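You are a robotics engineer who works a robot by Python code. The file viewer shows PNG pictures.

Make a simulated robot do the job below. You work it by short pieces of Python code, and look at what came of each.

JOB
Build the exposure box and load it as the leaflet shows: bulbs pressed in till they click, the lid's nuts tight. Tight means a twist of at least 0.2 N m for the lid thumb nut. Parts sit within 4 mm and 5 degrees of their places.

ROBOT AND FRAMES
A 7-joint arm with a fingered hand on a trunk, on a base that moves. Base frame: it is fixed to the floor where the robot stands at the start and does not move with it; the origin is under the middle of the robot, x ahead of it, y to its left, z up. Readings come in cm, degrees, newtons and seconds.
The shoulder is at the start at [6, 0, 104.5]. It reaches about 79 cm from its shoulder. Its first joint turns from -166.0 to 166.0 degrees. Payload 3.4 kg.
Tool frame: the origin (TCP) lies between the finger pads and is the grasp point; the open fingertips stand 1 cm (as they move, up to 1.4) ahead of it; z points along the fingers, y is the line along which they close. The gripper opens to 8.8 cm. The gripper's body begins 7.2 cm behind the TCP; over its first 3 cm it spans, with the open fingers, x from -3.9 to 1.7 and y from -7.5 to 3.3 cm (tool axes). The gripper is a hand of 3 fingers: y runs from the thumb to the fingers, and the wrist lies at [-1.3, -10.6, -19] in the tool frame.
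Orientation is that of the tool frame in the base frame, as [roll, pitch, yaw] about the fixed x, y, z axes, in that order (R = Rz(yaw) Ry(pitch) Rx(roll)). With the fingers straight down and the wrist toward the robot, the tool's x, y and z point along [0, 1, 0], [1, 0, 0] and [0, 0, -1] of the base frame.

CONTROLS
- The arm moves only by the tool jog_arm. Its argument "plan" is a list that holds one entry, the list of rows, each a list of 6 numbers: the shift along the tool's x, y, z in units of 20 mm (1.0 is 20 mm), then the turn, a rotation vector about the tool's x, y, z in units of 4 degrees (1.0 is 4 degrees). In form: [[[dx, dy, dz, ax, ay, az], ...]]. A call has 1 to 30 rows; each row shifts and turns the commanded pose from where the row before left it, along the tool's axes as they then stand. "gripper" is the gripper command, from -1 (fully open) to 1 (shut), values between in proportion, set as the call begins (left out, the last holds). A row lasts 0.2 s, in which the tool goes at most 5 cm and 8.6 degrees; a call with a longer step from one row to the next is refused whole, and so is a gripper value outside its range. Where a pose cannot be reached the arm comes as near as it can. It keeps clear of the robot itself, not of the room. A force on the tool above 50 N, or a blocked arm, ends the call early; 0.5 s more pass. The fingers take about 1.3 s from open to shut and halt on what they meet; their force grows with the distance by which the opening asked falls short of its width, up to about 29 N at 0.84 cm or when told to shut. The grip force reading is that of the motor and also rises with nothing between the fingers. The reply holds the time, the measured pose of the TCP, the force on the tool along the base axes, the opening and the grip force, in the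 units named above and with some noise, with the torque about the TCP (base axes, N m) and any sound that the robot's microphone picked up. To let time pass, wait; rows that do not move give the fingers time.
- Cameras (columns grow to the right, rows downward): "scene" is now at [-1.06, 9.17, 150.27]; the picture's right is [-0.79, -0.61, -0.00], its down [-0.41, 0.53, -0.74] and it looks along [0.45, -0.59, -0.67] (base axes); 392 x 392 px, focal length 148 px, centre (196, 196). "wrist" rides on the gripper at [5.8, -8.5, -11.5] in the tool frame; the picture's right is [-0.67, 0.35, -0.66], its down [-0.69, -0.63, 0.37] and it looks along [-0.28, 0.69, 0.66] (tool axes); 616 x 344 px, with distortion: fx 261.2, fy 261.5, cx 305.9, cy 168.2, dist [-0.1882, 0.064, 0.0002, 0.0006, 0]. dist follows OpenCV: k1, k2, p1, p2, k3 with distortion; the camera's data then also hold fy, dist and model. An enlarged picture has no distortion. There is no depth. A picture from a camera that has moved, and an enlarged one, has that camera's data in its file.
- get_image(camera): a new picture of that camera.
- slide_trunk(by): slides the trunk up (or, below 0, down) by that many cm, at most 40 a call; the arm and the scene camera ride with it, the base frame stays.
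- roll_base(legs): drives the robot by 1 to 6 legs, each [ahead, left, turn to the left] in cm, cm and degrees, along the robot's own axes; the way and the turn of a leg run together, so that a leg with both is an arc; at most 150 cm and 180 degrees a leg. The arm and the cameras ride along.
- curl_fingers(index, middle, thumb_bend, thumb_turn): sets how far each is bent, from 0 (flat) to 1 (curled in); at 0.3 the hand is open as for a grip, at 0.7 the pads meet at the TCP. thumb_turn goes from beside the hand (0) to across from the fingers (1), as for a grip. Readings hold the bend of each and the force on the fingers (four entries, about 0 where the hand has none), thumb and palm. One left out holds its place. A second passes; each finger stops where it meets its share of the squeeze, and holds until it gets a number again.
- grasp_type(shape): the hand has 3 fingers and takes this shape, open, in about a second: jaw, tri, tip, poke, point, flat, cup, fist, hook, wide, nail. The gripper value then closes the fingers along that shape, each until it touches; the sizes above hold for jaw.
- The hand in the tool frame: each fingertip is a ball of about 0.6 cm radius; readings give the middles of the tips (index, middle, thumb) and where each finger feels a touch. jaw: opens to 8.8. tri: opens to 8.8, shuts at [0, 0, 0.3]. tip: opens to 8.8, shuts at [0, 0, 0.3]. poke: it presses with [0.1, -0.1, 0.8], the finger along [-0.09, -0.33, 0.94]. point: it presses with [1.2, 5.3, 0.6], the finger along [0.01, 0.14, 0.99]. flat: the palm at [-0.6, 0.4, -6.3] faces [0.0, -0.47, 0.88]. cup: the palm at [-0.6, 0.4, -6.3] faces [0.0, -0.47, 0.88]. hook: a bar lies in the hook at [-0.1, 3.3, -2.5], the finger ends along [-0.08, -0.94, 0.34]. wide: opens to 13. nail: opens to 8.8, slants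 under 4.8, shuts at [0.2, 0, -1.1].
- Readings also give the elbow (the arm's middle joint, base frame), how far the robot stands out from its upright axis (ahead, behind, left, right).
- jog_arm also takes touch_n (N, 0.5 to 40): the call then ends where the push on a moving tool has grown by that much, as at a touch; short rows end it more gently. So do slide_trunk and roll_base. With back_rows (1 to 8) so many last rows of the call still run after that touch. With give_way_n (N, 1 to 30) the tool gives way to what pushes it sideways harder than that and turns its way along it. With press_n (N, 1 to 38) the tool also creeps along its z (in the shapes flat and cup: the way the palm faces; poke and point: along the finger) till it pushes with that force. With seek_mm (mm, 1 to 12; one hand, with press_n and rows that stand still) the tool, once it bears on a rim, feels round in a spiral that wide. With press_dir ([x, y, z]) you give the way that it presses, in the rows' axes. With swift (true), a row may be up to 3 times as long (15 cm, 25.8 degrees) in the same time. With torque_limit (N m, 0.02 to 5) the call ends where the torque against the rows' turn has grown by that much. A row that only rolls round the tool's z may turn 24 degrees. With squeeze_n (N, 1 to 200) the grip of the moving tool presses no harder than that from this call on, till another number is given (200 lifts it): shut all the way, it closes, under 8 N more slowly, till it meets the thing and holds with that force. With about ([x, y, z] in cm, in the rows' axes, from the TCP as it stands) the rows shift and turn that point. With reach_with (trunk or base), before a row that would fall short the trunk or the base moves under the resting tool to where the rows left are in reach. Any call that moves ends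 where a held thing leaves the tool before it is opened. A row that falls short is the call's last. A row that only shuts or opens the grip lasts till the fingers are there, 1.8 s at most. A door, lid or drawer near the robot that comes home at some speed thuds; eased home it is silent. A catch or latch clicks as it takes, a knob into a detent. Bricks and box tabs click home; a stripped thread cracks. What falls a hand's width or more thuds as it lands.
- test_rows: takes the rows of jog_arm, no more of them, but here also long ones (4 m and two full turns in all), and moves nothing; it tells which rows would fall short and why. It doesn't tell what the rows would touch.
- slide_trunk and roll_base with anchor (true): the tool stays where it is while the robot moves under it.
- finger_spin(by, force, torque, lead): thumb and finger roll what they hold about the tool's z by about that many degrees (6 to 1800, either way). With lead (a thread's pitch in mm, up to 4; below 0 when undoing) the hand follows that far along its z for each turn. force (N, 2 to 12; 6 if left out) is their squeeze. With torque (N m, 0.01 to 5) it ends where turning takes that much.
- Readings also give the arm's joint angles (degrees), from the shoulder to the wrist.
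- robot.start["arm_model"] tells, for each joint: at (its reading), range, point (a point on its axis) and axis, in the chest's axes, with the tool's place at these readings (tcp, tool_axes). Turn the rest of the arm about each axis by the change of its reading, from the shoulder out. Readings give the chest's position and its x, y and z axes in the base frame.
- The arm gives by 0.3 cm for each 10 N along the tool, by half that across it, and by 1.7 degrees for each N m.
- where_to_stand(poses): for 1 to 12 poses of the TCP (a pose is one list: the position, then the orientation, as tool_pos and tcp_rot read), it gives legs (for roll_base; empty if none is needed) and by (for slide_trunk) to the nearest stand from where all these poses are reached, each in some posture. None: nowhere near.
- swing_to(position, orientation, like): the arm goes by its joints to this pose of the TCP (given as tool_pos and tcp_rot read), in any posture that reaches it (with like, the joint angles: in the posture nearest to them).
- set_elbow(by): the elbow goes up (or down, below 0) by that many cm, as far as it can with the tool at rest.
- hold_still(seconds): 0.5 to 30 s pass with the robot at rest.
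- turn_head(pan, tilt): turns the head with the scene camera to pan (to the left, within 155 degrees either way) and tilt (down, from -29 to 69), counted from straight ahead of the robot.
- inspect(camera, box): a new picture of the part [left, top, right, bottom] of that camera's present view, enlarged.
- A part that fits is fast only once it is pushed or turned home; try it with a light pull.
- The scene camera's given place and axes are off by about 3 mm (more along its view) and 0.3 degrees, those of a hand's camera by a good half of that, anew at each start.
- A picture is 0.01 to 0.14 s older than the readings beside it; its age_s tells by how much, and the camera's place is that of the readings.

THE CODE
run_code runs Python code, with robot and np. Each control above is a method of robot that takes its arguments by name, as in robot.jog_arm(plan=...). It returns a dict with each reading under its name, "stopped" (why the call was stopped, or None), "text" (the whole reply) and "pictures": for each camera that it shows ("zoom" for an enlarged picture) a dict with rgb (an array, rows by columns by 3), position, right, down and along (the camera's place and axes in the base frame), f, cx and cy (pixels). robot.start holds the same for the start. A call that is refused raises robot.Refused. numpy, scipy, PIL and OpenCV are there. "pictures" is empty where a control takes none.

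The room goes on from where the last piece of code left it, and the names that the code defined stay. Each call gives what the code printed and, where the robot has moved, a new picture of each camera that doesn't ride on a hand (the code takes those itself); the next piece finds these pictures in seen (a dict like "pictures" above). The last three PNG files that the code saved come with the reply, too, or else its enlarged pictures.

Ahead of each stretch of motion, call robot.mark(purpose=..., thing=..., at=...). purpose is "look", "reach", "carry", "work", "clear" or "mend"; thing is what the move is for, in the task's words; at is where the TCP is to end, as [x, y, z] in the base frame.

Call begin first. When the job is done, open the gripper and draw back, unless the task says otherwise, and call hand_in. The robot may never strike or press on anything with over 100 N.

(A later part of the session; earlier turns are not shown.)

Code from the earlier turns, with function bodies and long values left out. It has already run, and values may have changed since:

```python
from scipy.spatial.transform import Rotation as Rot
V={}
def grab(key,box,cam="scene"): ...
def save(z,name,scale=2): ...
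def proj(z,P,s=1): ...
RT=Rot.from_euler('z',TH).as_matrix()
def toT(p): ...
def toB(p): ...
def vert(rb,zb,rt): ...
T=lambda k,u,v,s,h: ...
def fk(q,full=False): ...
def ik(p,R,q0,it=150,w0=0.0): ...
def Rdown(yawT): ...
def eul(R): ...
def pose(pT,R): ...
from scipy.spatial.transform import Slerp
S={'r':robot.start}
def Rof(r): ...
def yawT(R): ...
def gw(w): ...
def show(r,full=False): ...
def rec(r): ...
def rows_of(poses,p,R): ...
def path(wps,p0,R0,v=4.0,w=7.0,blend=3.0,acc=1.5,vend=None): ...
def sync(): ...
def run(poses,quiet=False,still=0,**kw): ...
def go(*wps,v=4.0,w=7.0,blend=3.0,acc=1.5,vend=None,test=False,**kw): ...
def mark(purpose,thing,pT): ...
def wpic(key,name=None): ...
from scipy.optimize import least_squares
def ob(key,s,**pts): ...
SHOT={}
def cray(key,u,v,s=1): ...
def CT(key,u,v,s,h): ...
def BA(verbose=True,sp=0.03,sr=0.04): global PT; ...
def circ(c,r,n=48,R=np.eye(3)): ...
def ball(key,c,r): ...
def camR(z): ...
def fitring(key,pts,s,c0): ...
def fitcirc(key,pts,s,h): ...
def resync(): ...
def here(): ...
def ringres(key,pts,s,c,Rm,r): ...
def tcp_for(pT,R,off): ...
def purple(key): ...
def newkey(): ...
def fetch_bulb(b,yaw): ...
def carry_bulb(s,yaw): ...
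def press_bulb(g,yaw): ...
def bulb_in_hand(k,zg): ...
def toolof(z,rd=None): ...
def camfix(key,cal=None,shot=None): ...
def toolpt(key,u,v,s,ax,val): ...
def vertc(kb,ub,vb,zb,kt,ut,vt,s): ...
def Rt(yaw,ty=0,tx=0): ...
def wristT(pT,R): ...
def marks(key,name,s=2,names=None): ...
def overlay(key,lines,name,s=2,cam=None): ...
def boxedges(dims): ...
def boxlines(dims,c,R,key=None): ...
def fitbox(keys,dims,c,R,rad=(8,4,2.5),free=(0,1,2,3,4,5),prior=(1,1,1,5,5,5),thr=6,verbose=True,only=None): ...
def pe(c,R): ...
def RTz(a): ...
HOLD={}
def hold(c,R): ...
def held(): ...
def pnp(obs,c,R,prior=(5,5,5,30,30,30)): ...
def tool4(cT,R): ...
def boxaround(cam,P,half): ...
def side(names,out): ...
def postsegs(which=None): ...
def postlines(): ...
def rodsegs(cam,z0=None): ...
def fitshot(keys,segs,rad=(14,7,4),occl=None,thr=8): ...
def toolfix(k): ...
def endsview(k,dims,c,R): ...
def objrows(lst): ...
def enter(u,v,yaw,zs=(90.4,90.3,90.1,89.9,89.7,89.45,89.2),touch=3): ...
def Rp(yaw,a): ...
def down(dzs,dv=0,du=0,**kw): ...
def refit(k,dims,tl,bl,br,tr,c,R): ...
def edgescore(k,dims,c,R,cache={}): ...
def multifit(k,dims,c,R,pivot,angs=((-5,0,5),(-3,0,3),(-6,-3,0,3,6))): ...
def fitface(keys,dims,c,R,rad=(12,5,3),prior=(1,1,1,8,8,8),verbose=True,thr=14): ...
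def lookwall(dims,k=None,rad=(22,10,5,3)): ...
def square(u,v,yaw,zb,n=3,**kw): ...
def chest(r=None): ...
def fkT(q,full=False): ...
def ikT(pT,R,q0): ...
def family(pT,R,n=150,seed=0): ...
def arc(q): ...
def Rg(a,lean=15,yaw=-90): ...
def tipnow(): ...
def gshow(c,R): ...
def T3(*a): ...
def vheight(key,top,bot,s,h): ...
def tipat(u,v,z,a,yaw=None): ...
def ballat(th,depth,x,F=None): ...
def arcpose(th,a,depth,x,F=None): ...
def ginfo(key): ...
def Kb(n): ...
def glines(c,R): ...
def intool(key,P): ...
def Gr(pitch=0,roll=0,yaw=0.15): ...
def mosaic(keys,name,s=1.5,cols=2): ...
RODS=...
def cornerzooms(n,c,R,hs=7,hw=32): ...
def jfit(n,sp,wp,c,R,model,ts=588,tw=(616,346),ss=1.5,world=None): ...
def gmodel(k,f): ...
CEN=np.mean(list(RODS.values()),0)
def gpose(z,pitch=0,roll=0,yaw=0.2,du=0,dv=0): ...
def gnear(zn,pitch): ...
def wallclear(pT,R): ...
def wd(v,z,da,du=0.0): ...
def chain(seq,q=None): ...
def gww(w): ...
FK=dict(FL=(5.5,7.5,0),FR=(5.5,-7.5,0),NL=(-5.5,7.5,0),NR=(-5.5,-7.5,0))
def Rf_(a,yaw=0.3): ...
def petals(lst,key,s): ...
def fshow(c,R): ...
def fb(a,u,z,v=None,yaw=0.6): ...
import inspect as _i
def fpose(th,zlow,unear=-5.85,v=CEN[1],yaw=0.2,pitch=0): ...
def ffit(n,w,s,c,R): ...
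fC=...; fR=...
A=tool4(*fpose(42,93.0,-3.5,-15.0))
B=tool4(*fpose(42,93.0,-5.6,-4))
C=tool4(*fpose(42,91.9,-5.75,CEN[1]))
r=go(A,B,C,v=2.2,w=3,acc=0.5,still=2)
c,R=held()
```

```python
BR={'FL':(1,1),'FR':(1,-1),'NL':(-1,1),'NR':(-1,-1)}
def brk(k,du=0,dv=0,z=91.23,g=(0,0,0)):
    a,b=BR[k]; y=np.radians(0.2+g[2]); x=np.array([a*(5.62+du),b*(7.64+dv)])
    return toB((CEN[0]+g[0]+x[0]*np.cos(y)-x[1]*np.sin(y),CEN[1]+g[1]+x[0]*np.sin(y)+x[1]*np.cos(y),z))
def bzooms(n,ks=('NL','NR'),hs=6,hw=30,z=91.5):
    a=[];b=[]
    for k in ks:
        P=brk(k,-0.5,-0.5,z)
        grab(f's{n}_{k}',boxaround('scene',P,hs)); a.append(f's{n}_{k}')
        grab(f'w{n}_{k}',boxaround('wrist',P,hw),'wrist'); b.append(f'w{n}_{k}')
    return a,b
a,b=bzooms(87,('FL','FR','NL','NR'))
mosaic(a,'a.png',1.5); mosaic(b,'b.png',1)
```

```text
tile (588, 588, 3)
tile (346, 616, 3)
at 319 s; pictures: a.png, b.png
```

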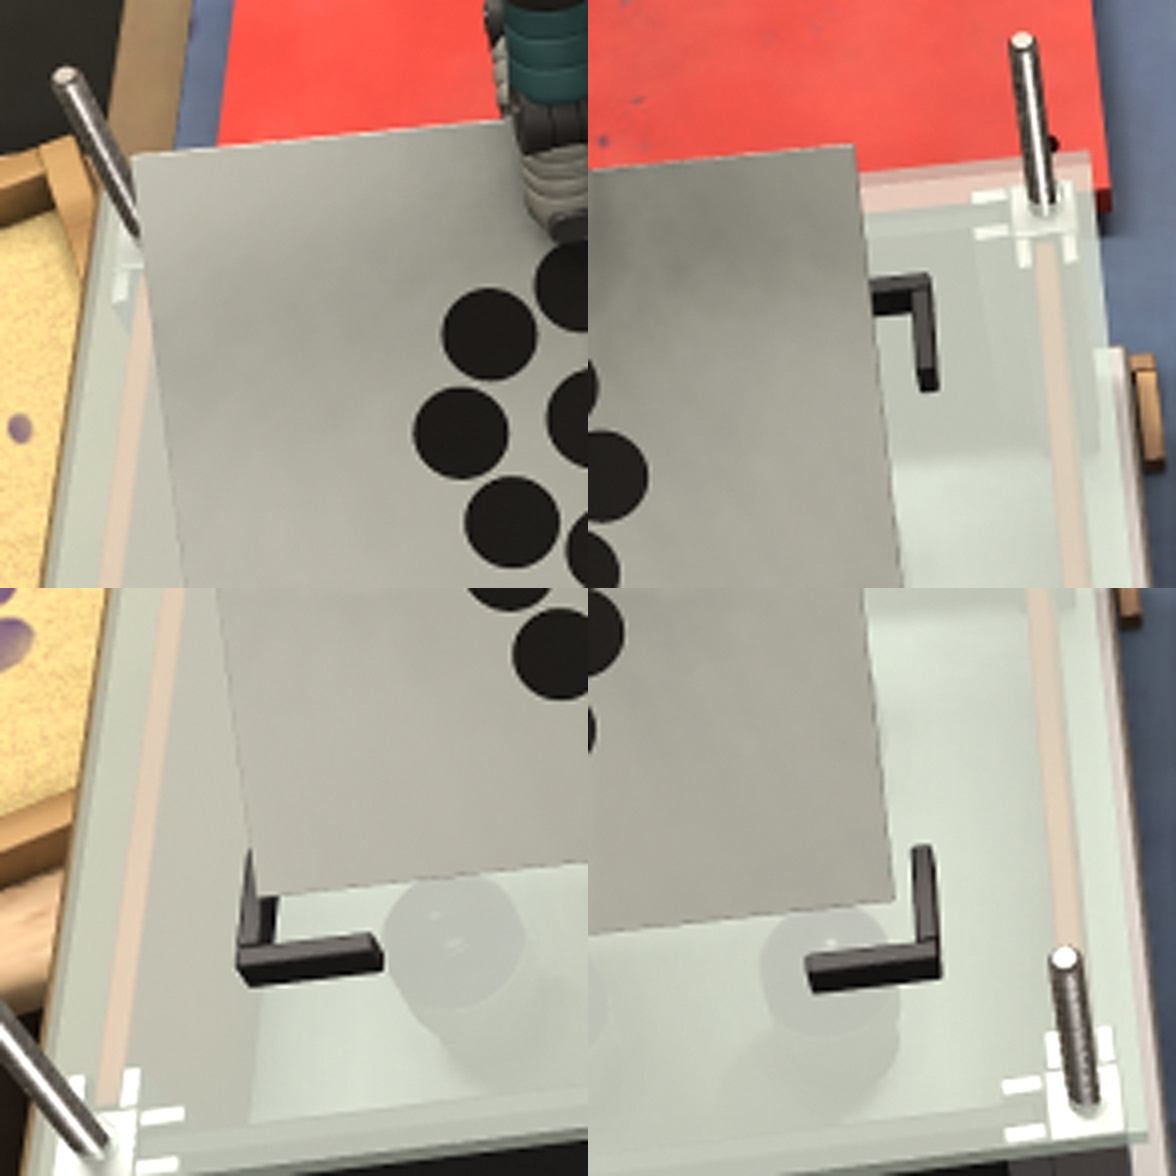

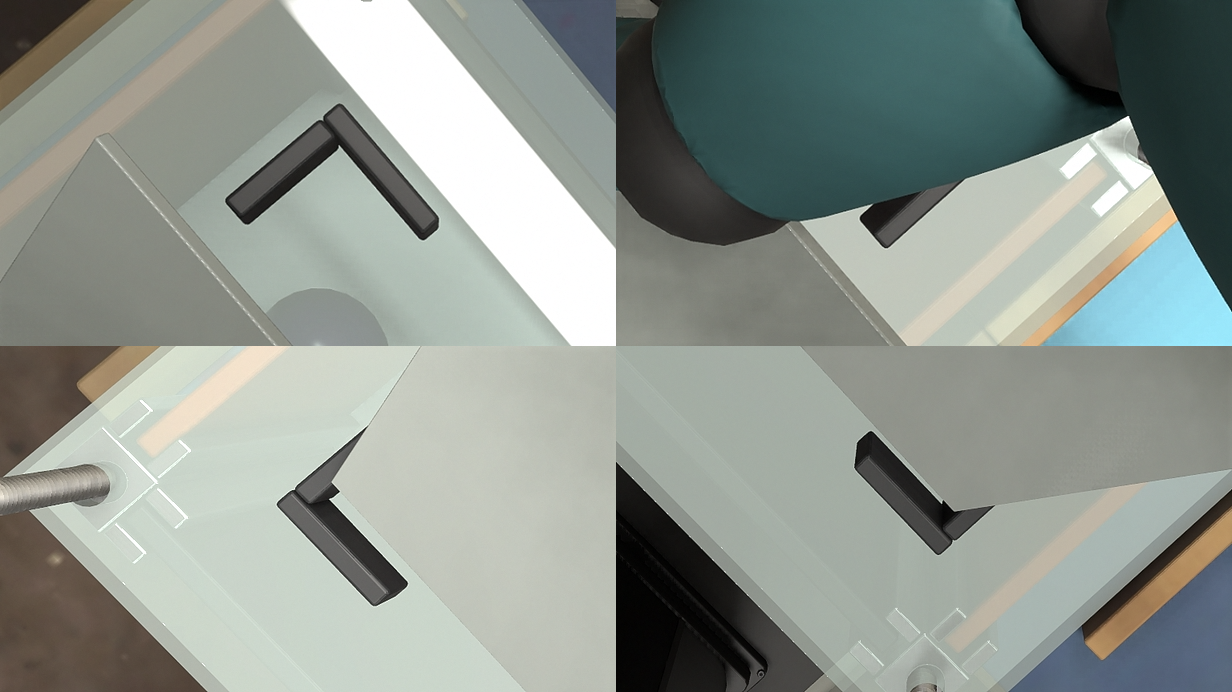

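```python
OFF={'FL':(0,0),'FR':(1,0),'NL':(0,1),'NR':(1,1)}
def bfit(n,sp,wp,c,R,model,extra=(),wall=0.4,gp=0.1):
    O=[]
    for k,d in sp.items():
        for f,(x,y) in d.items(): O.append((f's{n}_{k}',k,f,np.array([x-OFF[k][0]*588,y-OFF[k][1]*588])/1.5,1.0))
    for k,d in wp.items():
        for f,(x,y) in d.items(): O.append((f'w{n}_{k}',k,f,np.array([x-OFF[k][0]*616,y-OFF[k][1]*346]),1.5))
    for key,k,f,u,v,s in extra: O.append((key,k,f,np.array([u,v])/s,0.6))
    def pose(x): return c+R@x[:3],R@Rot.from_rotvec(x[3:6],degrees=True).as_matrix()
    def res(x):
        cc,RR=pose(x); sh={f's{n}':x[6:12],f'w{n}':x[12:18]}; out=[]
        for key,k,f,uv,sg in O:
            P=toB(RODS[k]) if f=='rod' else brk(k,wall+x[21],wall+x[21],g=x[18:21]) if f=='bo' else cc+RR@np.array(model(k,f),float)
            out.append((proj(camfix(key,None,sh),P)[0]-uv)/sg)
        return np.concatenate(out+[x[:6]/np.array([3,3,3,10,10,10]),x[6:18]/np.array([.2,.2,.12,.1,.1,.15,.2,.2,.15,.25,.25,.25]),x[18:]/np.array([gp,gp,.4,.05])])
    o=least_squares(res,np.zeros(22),loss='soft_l1'); SHOT[f's{n}']=o.x[6:12]; SHOT[f'w{n}']=o.x[12:18]
    print('res',{(key[0],k,f):round(float(np.linalg.norm(o.fun[2*i:2*i+2])),1) for i,(key,k,f,_,_) in enumerate(O)}); print('shots',o.x[6:18].round(2),'glass',o.x[18:].round(2))
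    cc,RR=pose(o.x); g=o.x[18:21]
    print('centre',toT(cc).round(2),'yaw,pitch,roll',Rot.from_matrix(RT.T@RR).as_euler('ZXY',degrees=True).round(2))
    return cc,RR,g
fm=lambda k,f: FK[k] if k in FK else (0,0,0)
c,R,G=bfit(87,{'FL':{'f':(132,155),'rod':(65,75)},'FR':{'f':(853,146),'rod':(1022,40),'bo':(930,272)},'NL':{'f':(257,897),'bo':(236,963)},'NR':{'f':(895,900),'bo':(940,955),'rod':(1064,957)}},
 {'FL':{'f':(97,136),'bo':(340,102)},'NL':{'f':(331,483),'bo':(276,503)},'NR':{'f':(955,512),'bo':(939,556)}},*held(),fm,
 extra=[('w87','FR','f',766,579,2),('w87','c','f',517,462,2),('s87_f','c','f',542,552,3),('w87','FL','rod',527,69,2),('w87','NL','rod',182,378,2),('s87_f','NL','rod',8,929,3)])
fshow(c,R)
for k in BR: print(k,'inner',toT(brk(k,g=G)).round(2))
```

```text
res {('s', 'FL', 'f'): 0.7, ('s', 'FL', 'rod'): 0.3, ('s', 'FR', 'f'): 1.3, ('s', 'FR', 'rod'): 0.2, ('s', 'FR', 'bo'): 0.2, ('s', 'NL', 'f'): 0.6, ('s', 'NL', 'bo'): 0.7, ('s', 'NR', 'f'): 0.5, ('s', 'NR', 'bo'): 0.8, ('s', 'NR', 'rod'): 0.5, ('w', 'FL', 'f'): 0.2, ('w', 'FL', 'bo'): 0.1, ('w', 'NL', 'f'): 0.4, ('w', 'NL', 'bo'): 0.5, ('w', 'NR', 'f'): 0.8, ('w', 'NR', 'bo'): 0.5, ('w', 'FR', 'f'): 1.1, ('w', 'c', 'f'): 0.3, ('s', 'c', 'f'): 0.4, ('w', 'FL', 'rod'): 0.8, ('w', 'NL', 'rod'): 0.3, ('s', 'NL', 'rod'): 2.1}
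shots [ 0.01 -0.01 -0.12 -0.02 -0.01 -0.02 -0.   -0.1  -0.06  0.08 -0.02  0.03] glass [ 0.04 -0.1  -0.04  0.02]
centre [-1.52 -0.47 95.42] yaw,pitch,roll [ -0.18  -0.31 -42.51]
c [-1.52 -0.47 95.42] yaw,pitch,roll [ -0.2  -0.3 -42.5] {'FL': [2.55, 7.04, 99.09], 'FR': [2.51, -7.96, 99.18], 'NL': [-5.56, 7.03, 91.66], 'NR': [-5.6, -7.97, 91.74]}
FL inner [ 5.06  7.04 91.23]
FR inner [ 5.1  -8.24 91.23]
NL inner [-6.18  7.01 91.23]
NR inner [-6.14 -8.27 91.23]
at 319 s; pictures: none, as the robot has not moved
```

```python
toolfix('w87'); hold(c,R); print(here())
vc=CEN[1]+G[1]
A=tool4(*fpose(42.5,91.45,-5.9,vc-0.02,0.16)); B=tool4(*fpose(42.5,90.40,-5.9,vc-0.02,0.16))
print(A[0],B[0])
mark('carry','film',B[0])
r=go(A,B,v=0.5,w=2,acc=0.3,blend=0.2,still=2,touch_n=2.5)
print(r['bend'],r['finger forces'])
wpic('w88'); a,b=bzooms(88,('NL','NR'),z=90.8); mosaic(a,'a.png',1.5); mosaic(b,'b.png',1)
```

```text
[ 1.66 -0.48 98.53]
[ 1.34 -0.63 98.28] [ 1.34 -0.63 97.23]
t321.0 T [ 1.14 -0.62 97.29] yaw 14.7 z [-0.71, 0.072, -0.7] F [-0.26  0.1   0.4 ] M [-0.01  0.02 -0.02] w 0.0 gf 5.5 stop: None | mean force: [0.06, 0.07, -0.37] / touch: [[0.46, 0.31, 0.34], [-0.91, 0.13, 0.29], [-0.02, -0.04, 0.23]] / joints allow a turn about the tool's z of: [60.0, -120.0]
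[0.68, 0.7, 0.71, 1.0] [3.6, 2.2, 0.0, 0.1, 5.7, 0.0]
tile (588, 588, 3)
tile (346, 616, 3)
at 321 s; pictures: scene, a.png, b.png
```

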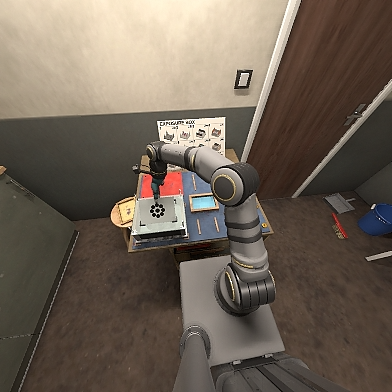

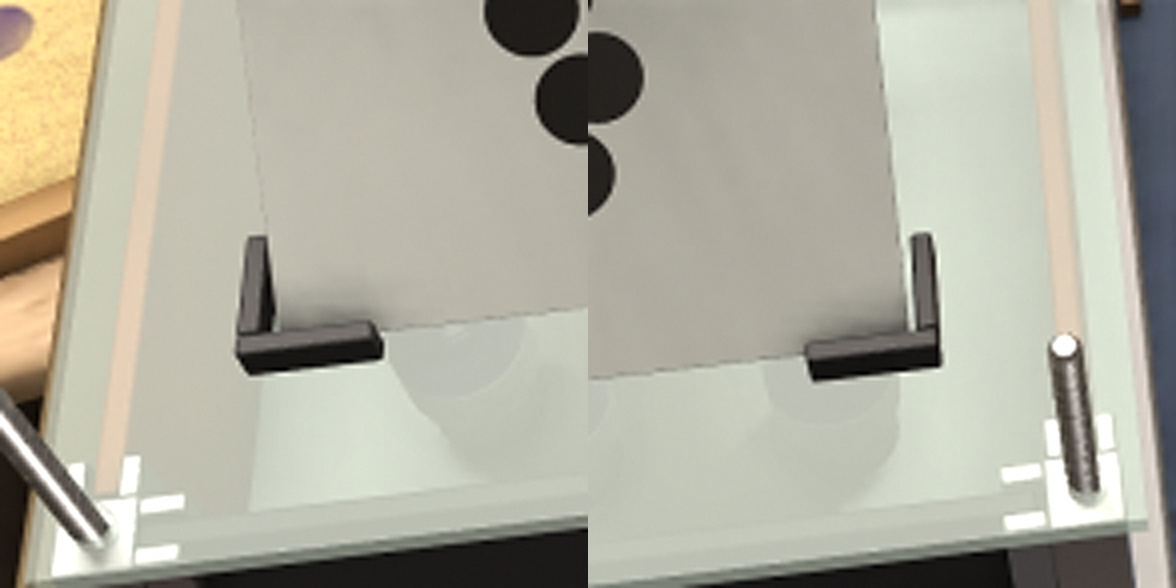

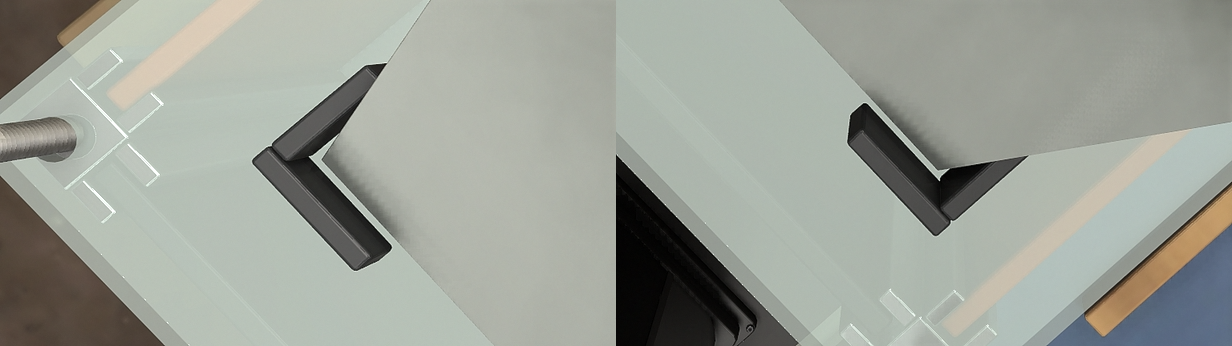

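```python
mark('carry','film',here())
r=rec(robot.curl_fingers(thumb_bend=0.5)); show(r); print(r['bend'],r['finger forces'],r['fingertips'],tipnow())
wpic('w89','a.png'); grab('s89_f',boxaround('scene',toB((CEN[0],CEN[1],92)),30)); save(V['s89_f'],'b.png',3)
```

```text
t322.5 T [ 1.15 -0.62 97.29] yaw 14.6 z [-0.71, 0.073, -0.7] F [0.41 0.07 0.3 ] M [-0.04  0.04 -0.01] w 2.0 gf 0.1 stop: None | mean force: [0.16, 0.05, -0.17]
[0.67, 0.69, 0.58, 1.0] [0.1, 0.1, 0.1, 0.0, 0.0, 0.1] [[0.37, 0.64, 0.42], [-0.84, 0.56, 0.34], [-0.21, -2.84, 0.25]] [array([ 1.27, -0.11, 96.62]), array([ 1.36, -1.32, 96.51]), array([-1.  , -1.33, 99.04])]
at 322 s; pictures: scene, a.png, b.png
```

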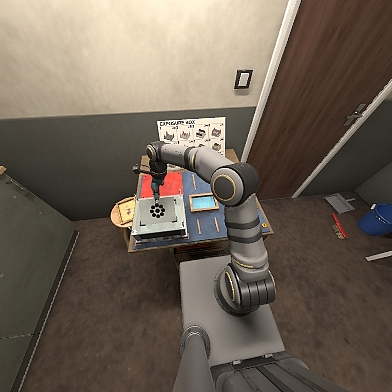

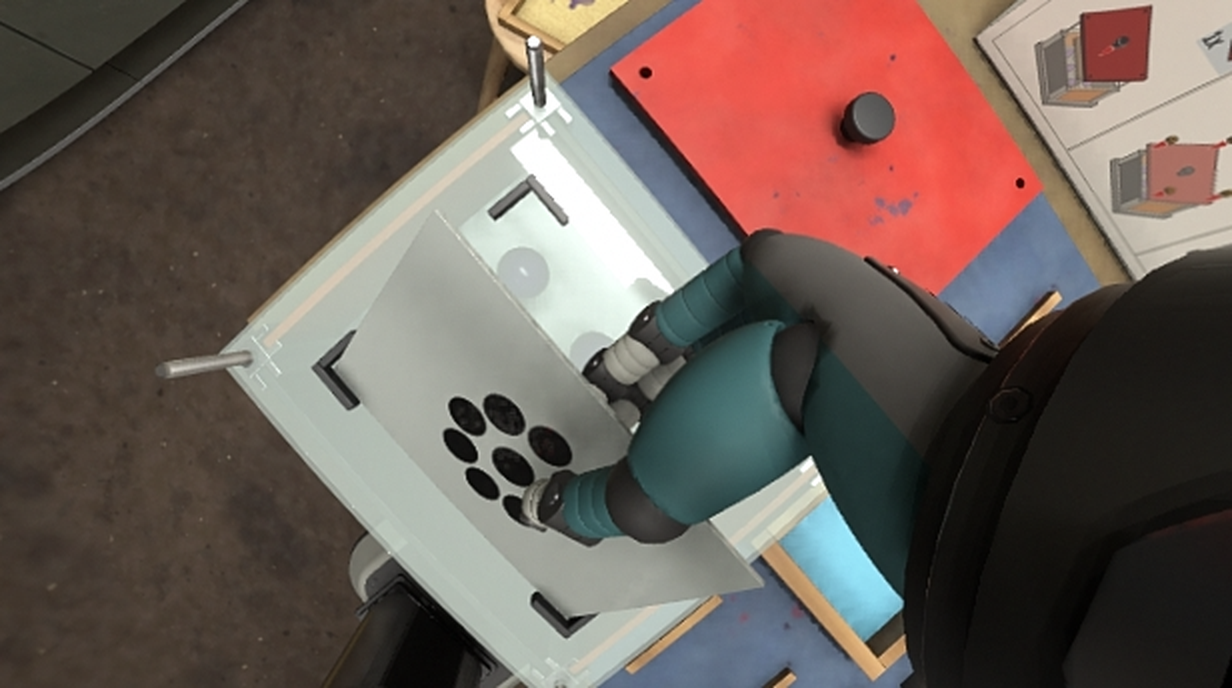

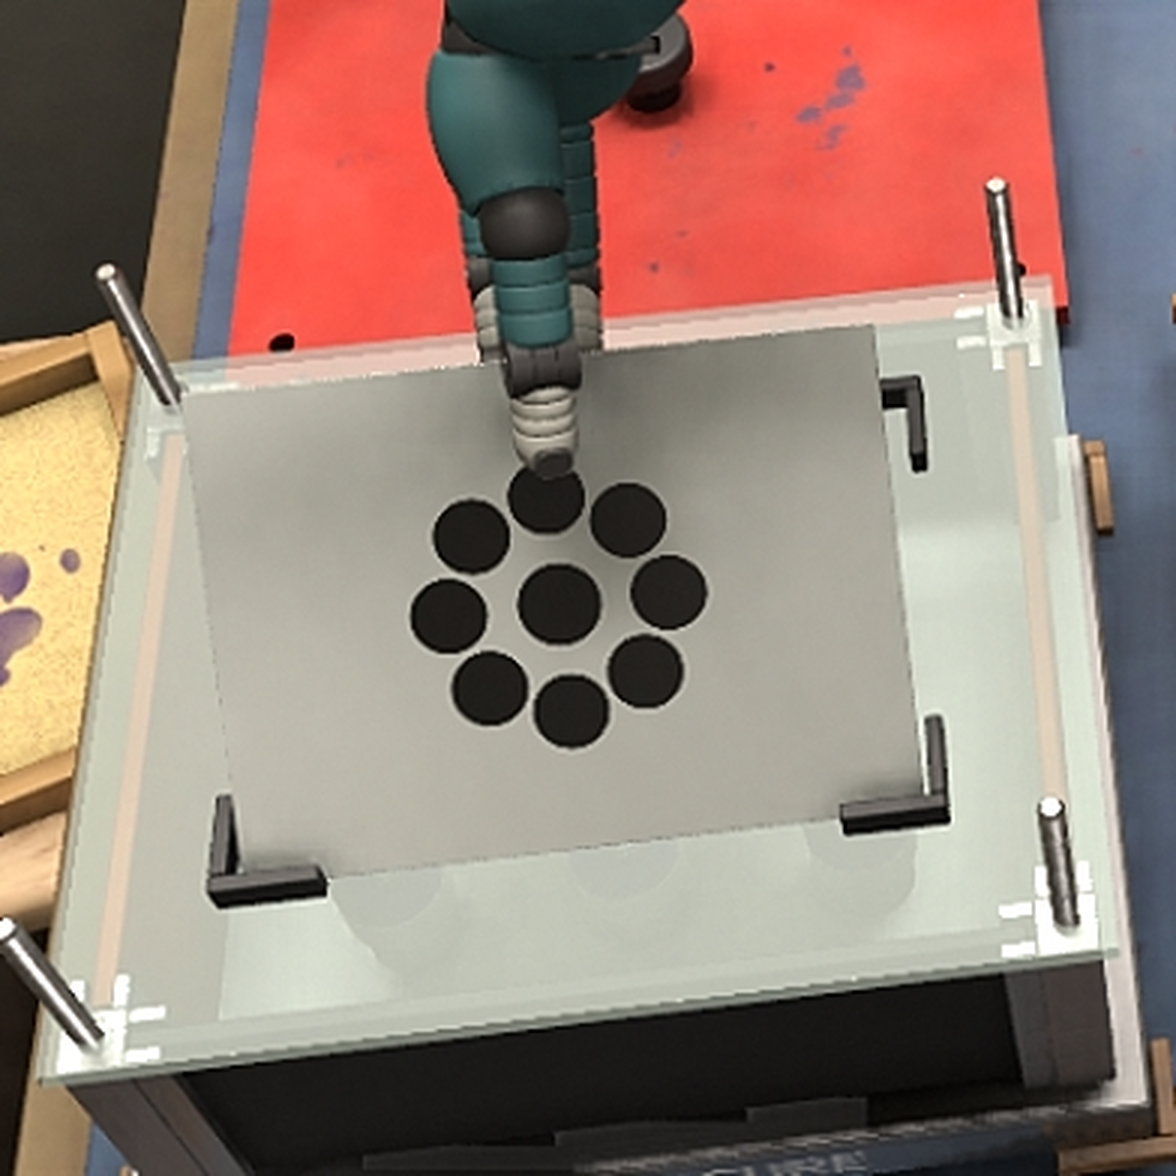

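```python
BALL2=np.array([-0.24,0.6,0.58])
bn=here()+RT.T@S['R']@BALL2; Hh=np.array([-6.05,90.35]); d=bn[[0,2]]-Hh; print(bn.round(2),np.linalg.norm(d),np.degrees(np.arctan2(d[1],d[0])))
R0=S['R'].copy(); R1=Rf_(55,3.0); sl=Slerp([0,1],Rot.from_matrix([R0,R1]))
r0=np.linalg.norm(d); a0=np.arctan2(d[1],d[0]); r1=10.35; a1=np.arcsin(0.92/r1)
ts=np.linspace(0,1,15)[1:]; ts=ts*ts*(3-2*ts)*0.6+ts*0.4
ps=[]
for t in ts:
    rr=r0+(r1-r0)*t; aa=a0+(a1-a0)*t; Rr=sl(t).as_matrix()
    ps.append((toB(tcp_for((Hh[0]+rr*np.cos(aa),bn[1],Hh[1]+rr*np.sin(aa)),Rr,BALL2)),Rr))
chain([(toT(ps[6][0]),ps[6][1]),(toT(ps[-1][0]),ps[-1][1])])
mark('carry','film',toT(ps[-1][0]))
r=run(ps,still=1,touch_n=3); print(r['finger forces'],tipnow())
wpic('w90','a.png'); grab('s90_f',boxaround('scene',toB((CEN[0],CEN[1],92)),30)); save(V['s90_f'],'b.png',3)
```

```text
[ 1.37 -0.71 96.37] 9.55391937833517 39.02503067725917
[ 3.1 -0.6 94.9] [ -6.  37.  34.  78. -15.  69.  36.] e 0.00 wrist [  7.2  -3.5 116.1] elbow [-16. -23. 124.]
[ 4.1 -0.5 92.1] [-11.  39.  30.  79. -22.  65.  42.] e 0.00 wrist [  6.4  -1.7 113.7] elbow [-16. -22. 123.]
t325.7 T [ 3.87 -0.61 91.99] yaw 3.0 z [-0.577, -0.034, -0.816] F [ 0.12 -0.5  -0.6 ] M [-0.01  0.02  0.  ] w 2.01 gf 0.6 stop: None | joints allow a turn about the tool's z of: [60.0, -110.0]
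[0.2, 0.1, 0.1, 0.0, 0.0, 0.0] [array([ 4.13, -0.23, 91.28]), array([ 4.17, -1.43, 91.39]), array([ 1.42, -0.94, 93.43])]
at 326 s; pictures: scene, a.png, b.png
```

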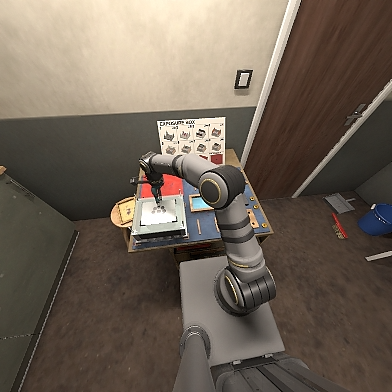

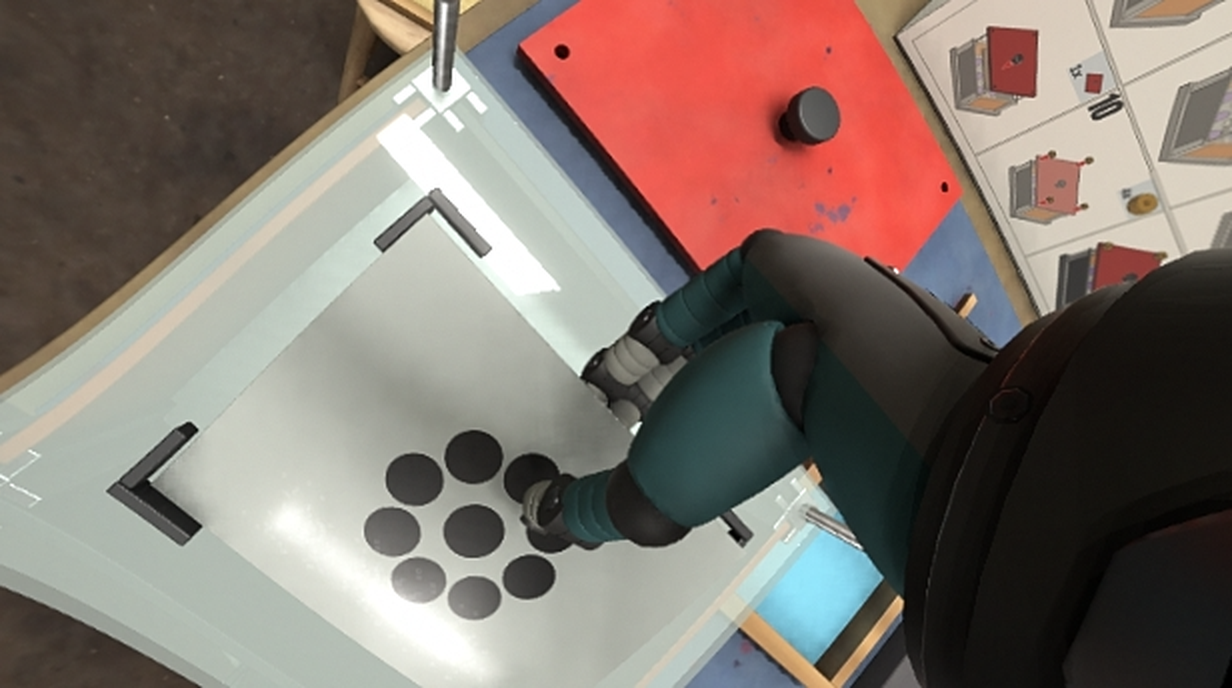

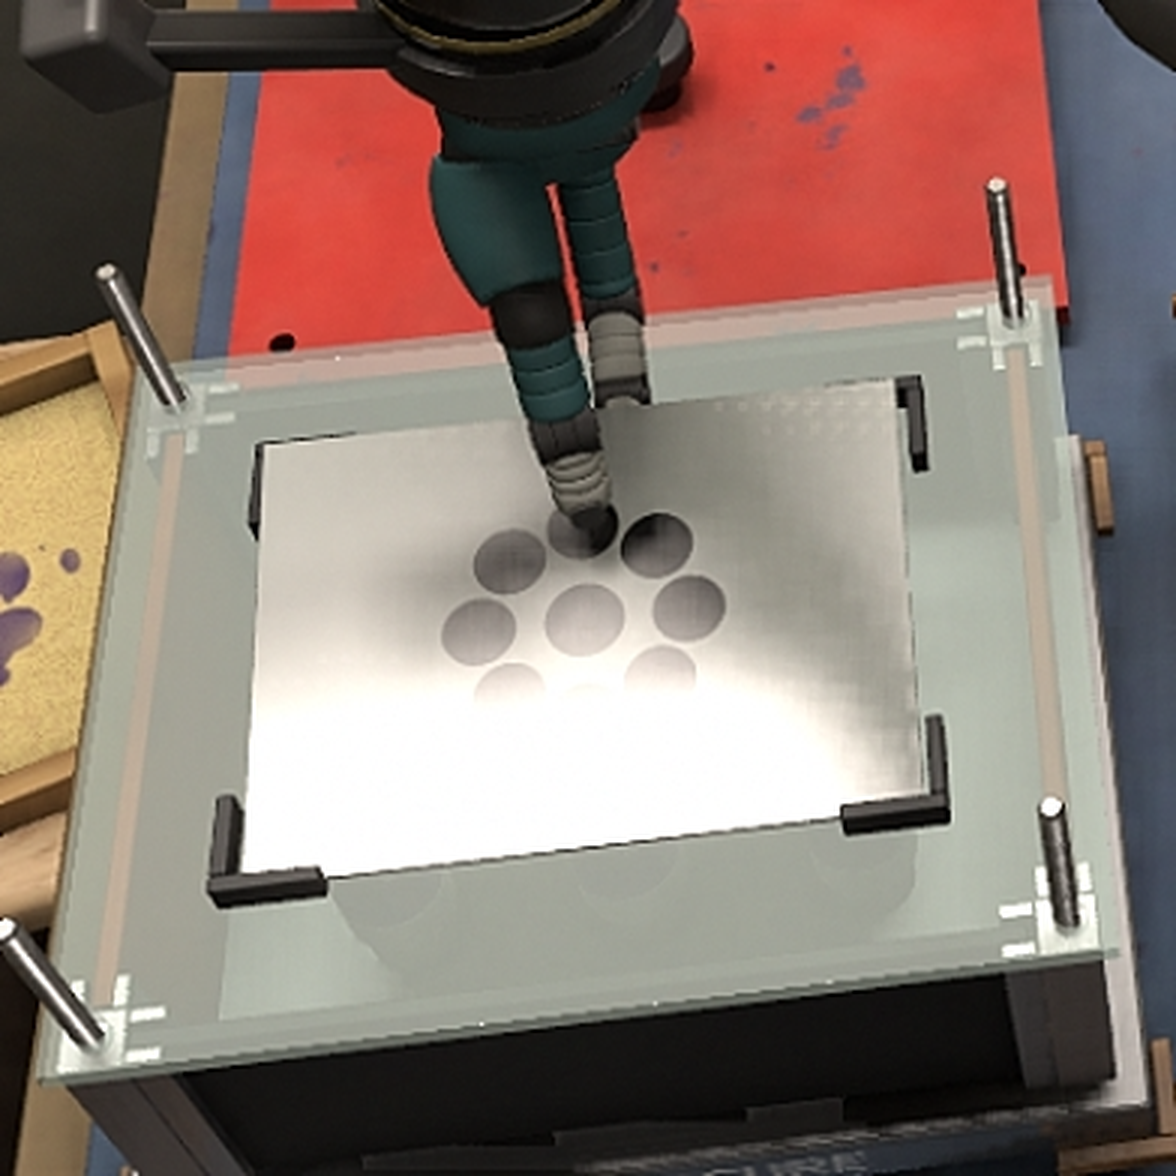

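```python
a,b=bzooms(90,('FL','FR','NL','NR'),hs=5,hw=26,z=91.2)
mosaic(a,'a.png',1.5); mosaic(b,'b.png',1)
```

```text
tile (588, 588, 3)
tile (346, 616, 3)
at 326 s; pictures: a.png, b.png
```

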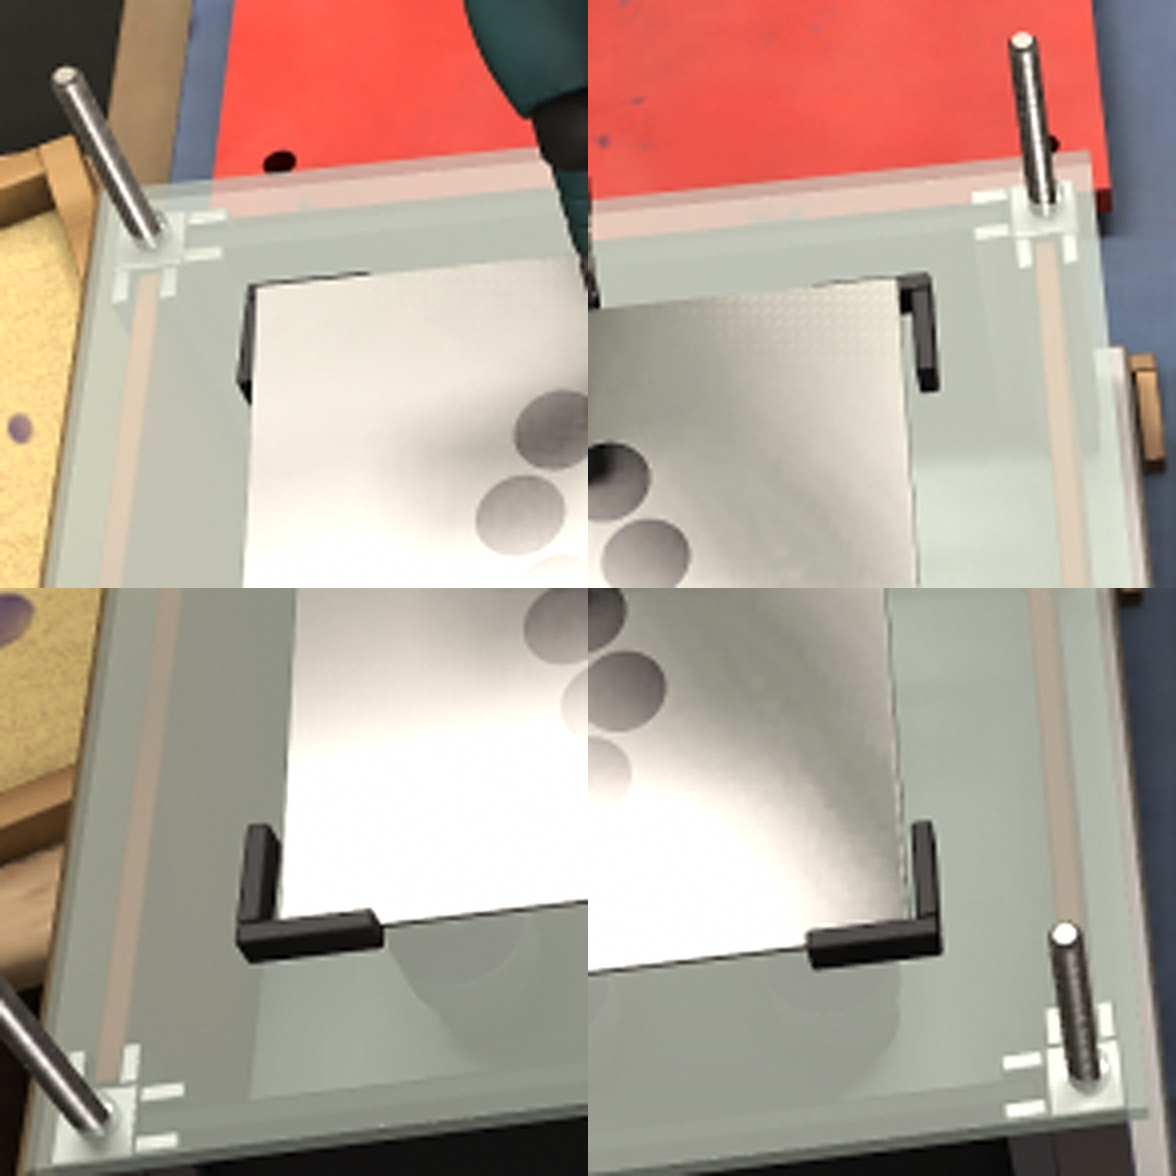

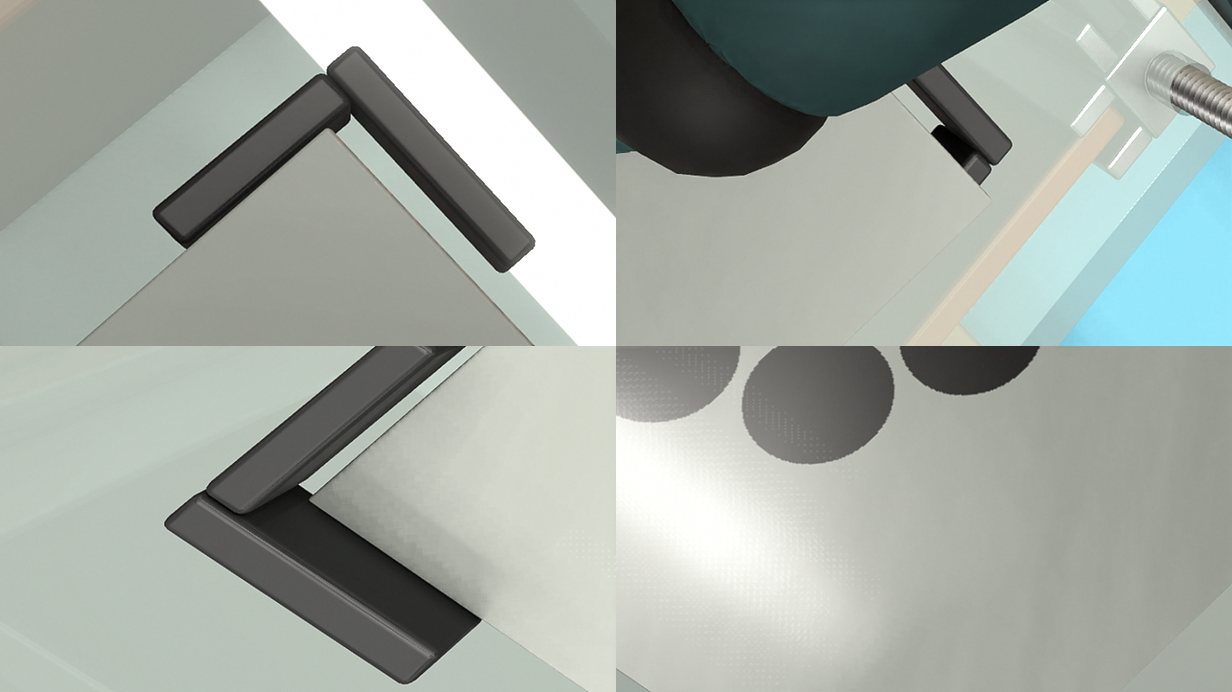

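```python
p=here(); mark('clear','film',p+np.array([2.6,0,0.6]))
r=go((p+np.array([1.9,0,0]),S['R']),(p+np.array([2.6,0,0.6]),S['R']),v=0.35,w=2,acc=0.3,blend=0.3,still=1,touch_n=3); print(r['finger forces'],tipnow())
wpic('w91'); a,b=bzooms(91,('FL','FR','NL','NR'),hs=5,hw=26,z=91.0)
grab('s91_f',boxaround('scene',toB((CEN[0],CEN[1],92)),30)); save(V['s91_f'],'a.png',3); mosaic(b,'b.png',1)
```

```text
t327.9 T [ 6.58 -0.63 92.69] yaw 3.0 z [-0.575, -0.034, -0.817] F [-0.72 -0.11 -1.1 ] M [-0.05  0.03 -0.02] w 2.04 gf 0.0 stop: None | joints allow a turn about the tool's z of: [50.0, -100.0]
[0.0, 0.0, 0.0, 0.1, 0.0, 0.0] [array([ 6.84, -0.25, 91.98]), array([ 6.88, -1.46, 92.09]), array([ 4.13, -0.97, 94.12])]
tile (346, 616, 3)
at 328 s; pictures: scene, a.png, b.png
```

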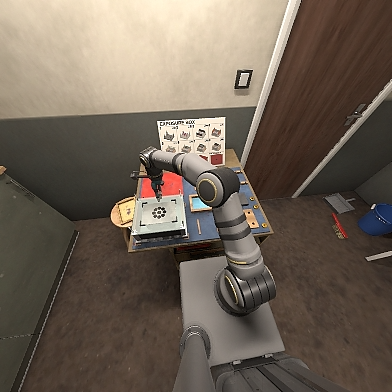

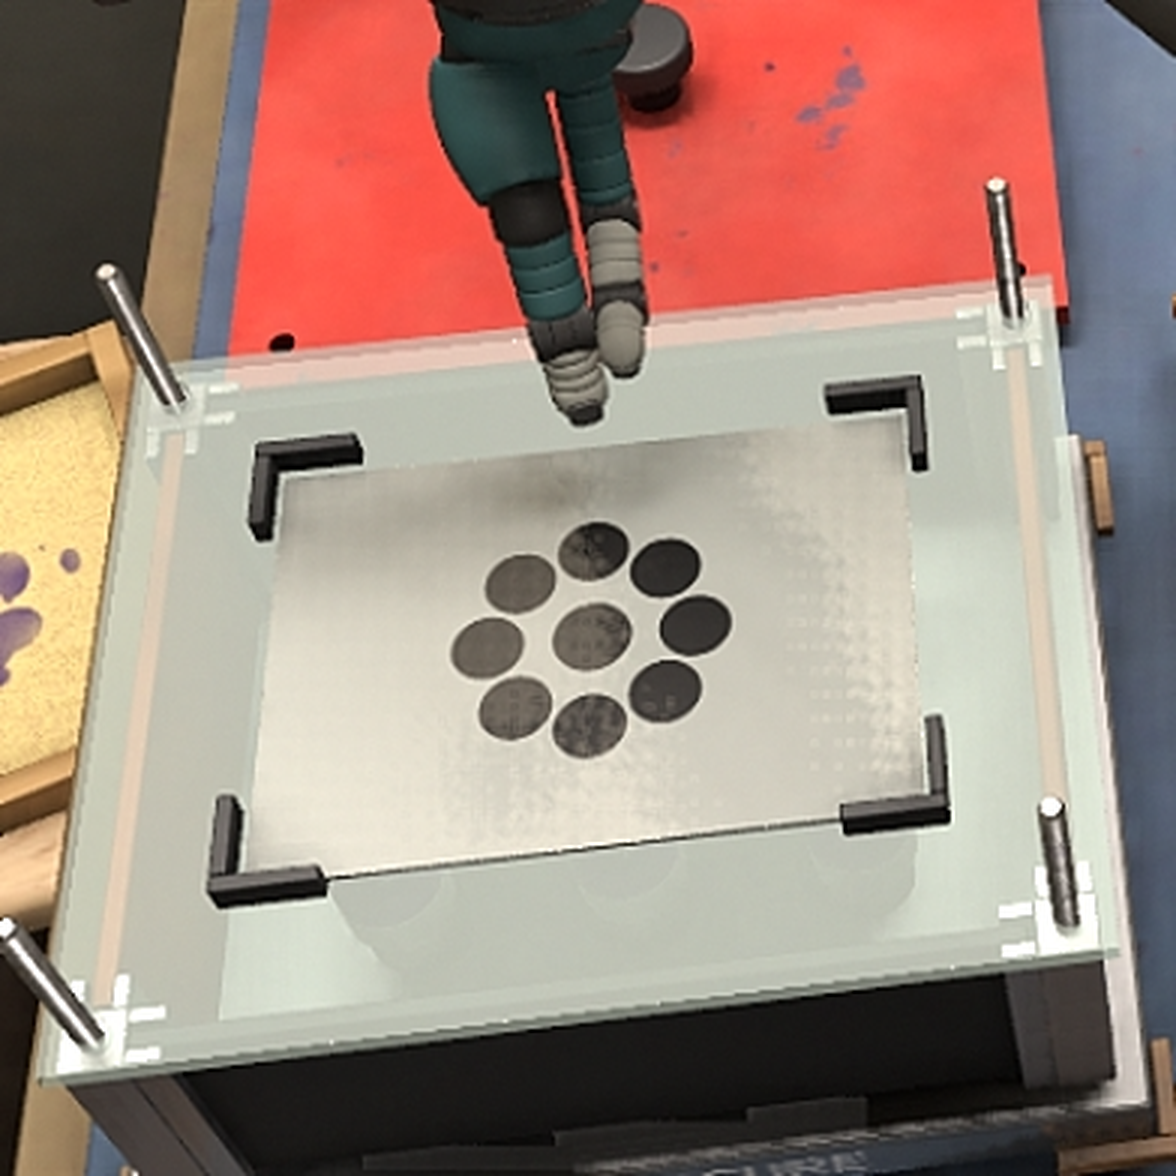

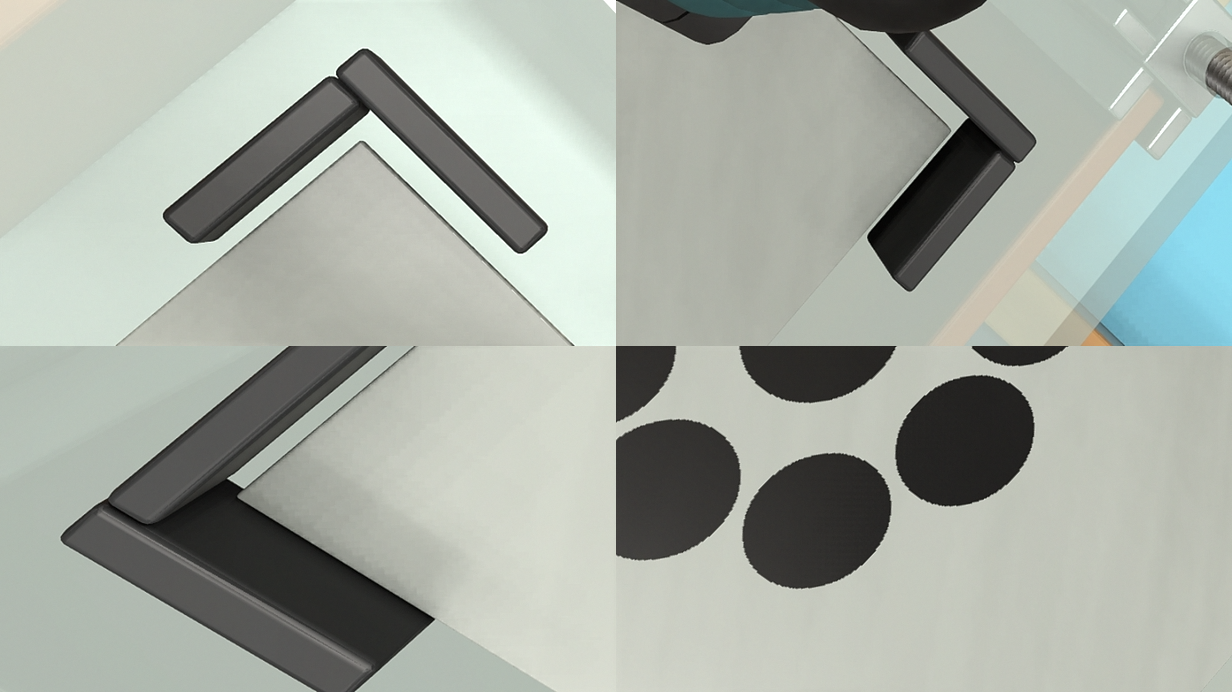

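```python
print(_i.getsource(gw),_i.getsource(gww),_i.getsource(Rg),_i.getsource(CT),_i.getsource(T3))
seq=[((9.5,-2.5,98),Rf_(68,2)),((12.6,-19,97),Rf_(88,0.2)),((12.75,-23.0,86.3),Rdown(0.15)),((12.75,-23.0,83.35),Rdown(0.15))]
chain(seq)
z=grab('s91_l',[158,115,228,165]); save(z,'a.png',3)
z=grab('w91_l',[440,0,616,200],'wrist'); save(z,'b.png',2)
z=grab('s91_fr',boxaround('scene',toB((8,-23,83)),20)); save(z,'c.png',3)
```

```text
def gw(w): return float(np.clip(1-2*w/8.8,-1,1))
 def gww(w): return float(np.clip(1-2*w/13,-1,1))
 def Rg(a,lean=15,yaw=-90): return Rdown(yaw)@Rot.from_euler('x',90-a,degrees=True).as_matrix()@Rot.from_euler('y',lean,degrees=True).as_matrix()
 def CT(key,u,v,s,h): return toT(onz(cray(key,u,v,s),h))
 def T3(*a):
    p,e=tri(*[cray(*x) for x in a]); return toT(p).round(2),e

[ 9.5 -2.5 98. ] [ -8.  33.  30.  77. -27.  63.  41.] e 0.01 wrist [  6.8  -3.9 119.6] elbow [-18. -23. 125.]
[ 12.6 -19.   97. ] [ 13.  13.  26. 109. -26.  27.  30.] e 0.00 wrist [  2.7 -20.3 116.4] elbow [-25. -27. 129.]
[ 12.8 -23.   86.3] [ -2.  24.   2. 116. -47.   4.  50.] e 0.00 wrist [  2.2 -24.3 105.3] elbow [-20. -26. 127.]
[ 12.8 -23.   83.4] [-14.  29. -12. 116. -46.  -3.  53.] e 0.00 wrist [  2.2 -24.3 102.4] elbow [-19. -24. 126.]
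at 328 s; pictures: a.png, b.png, c.png
```

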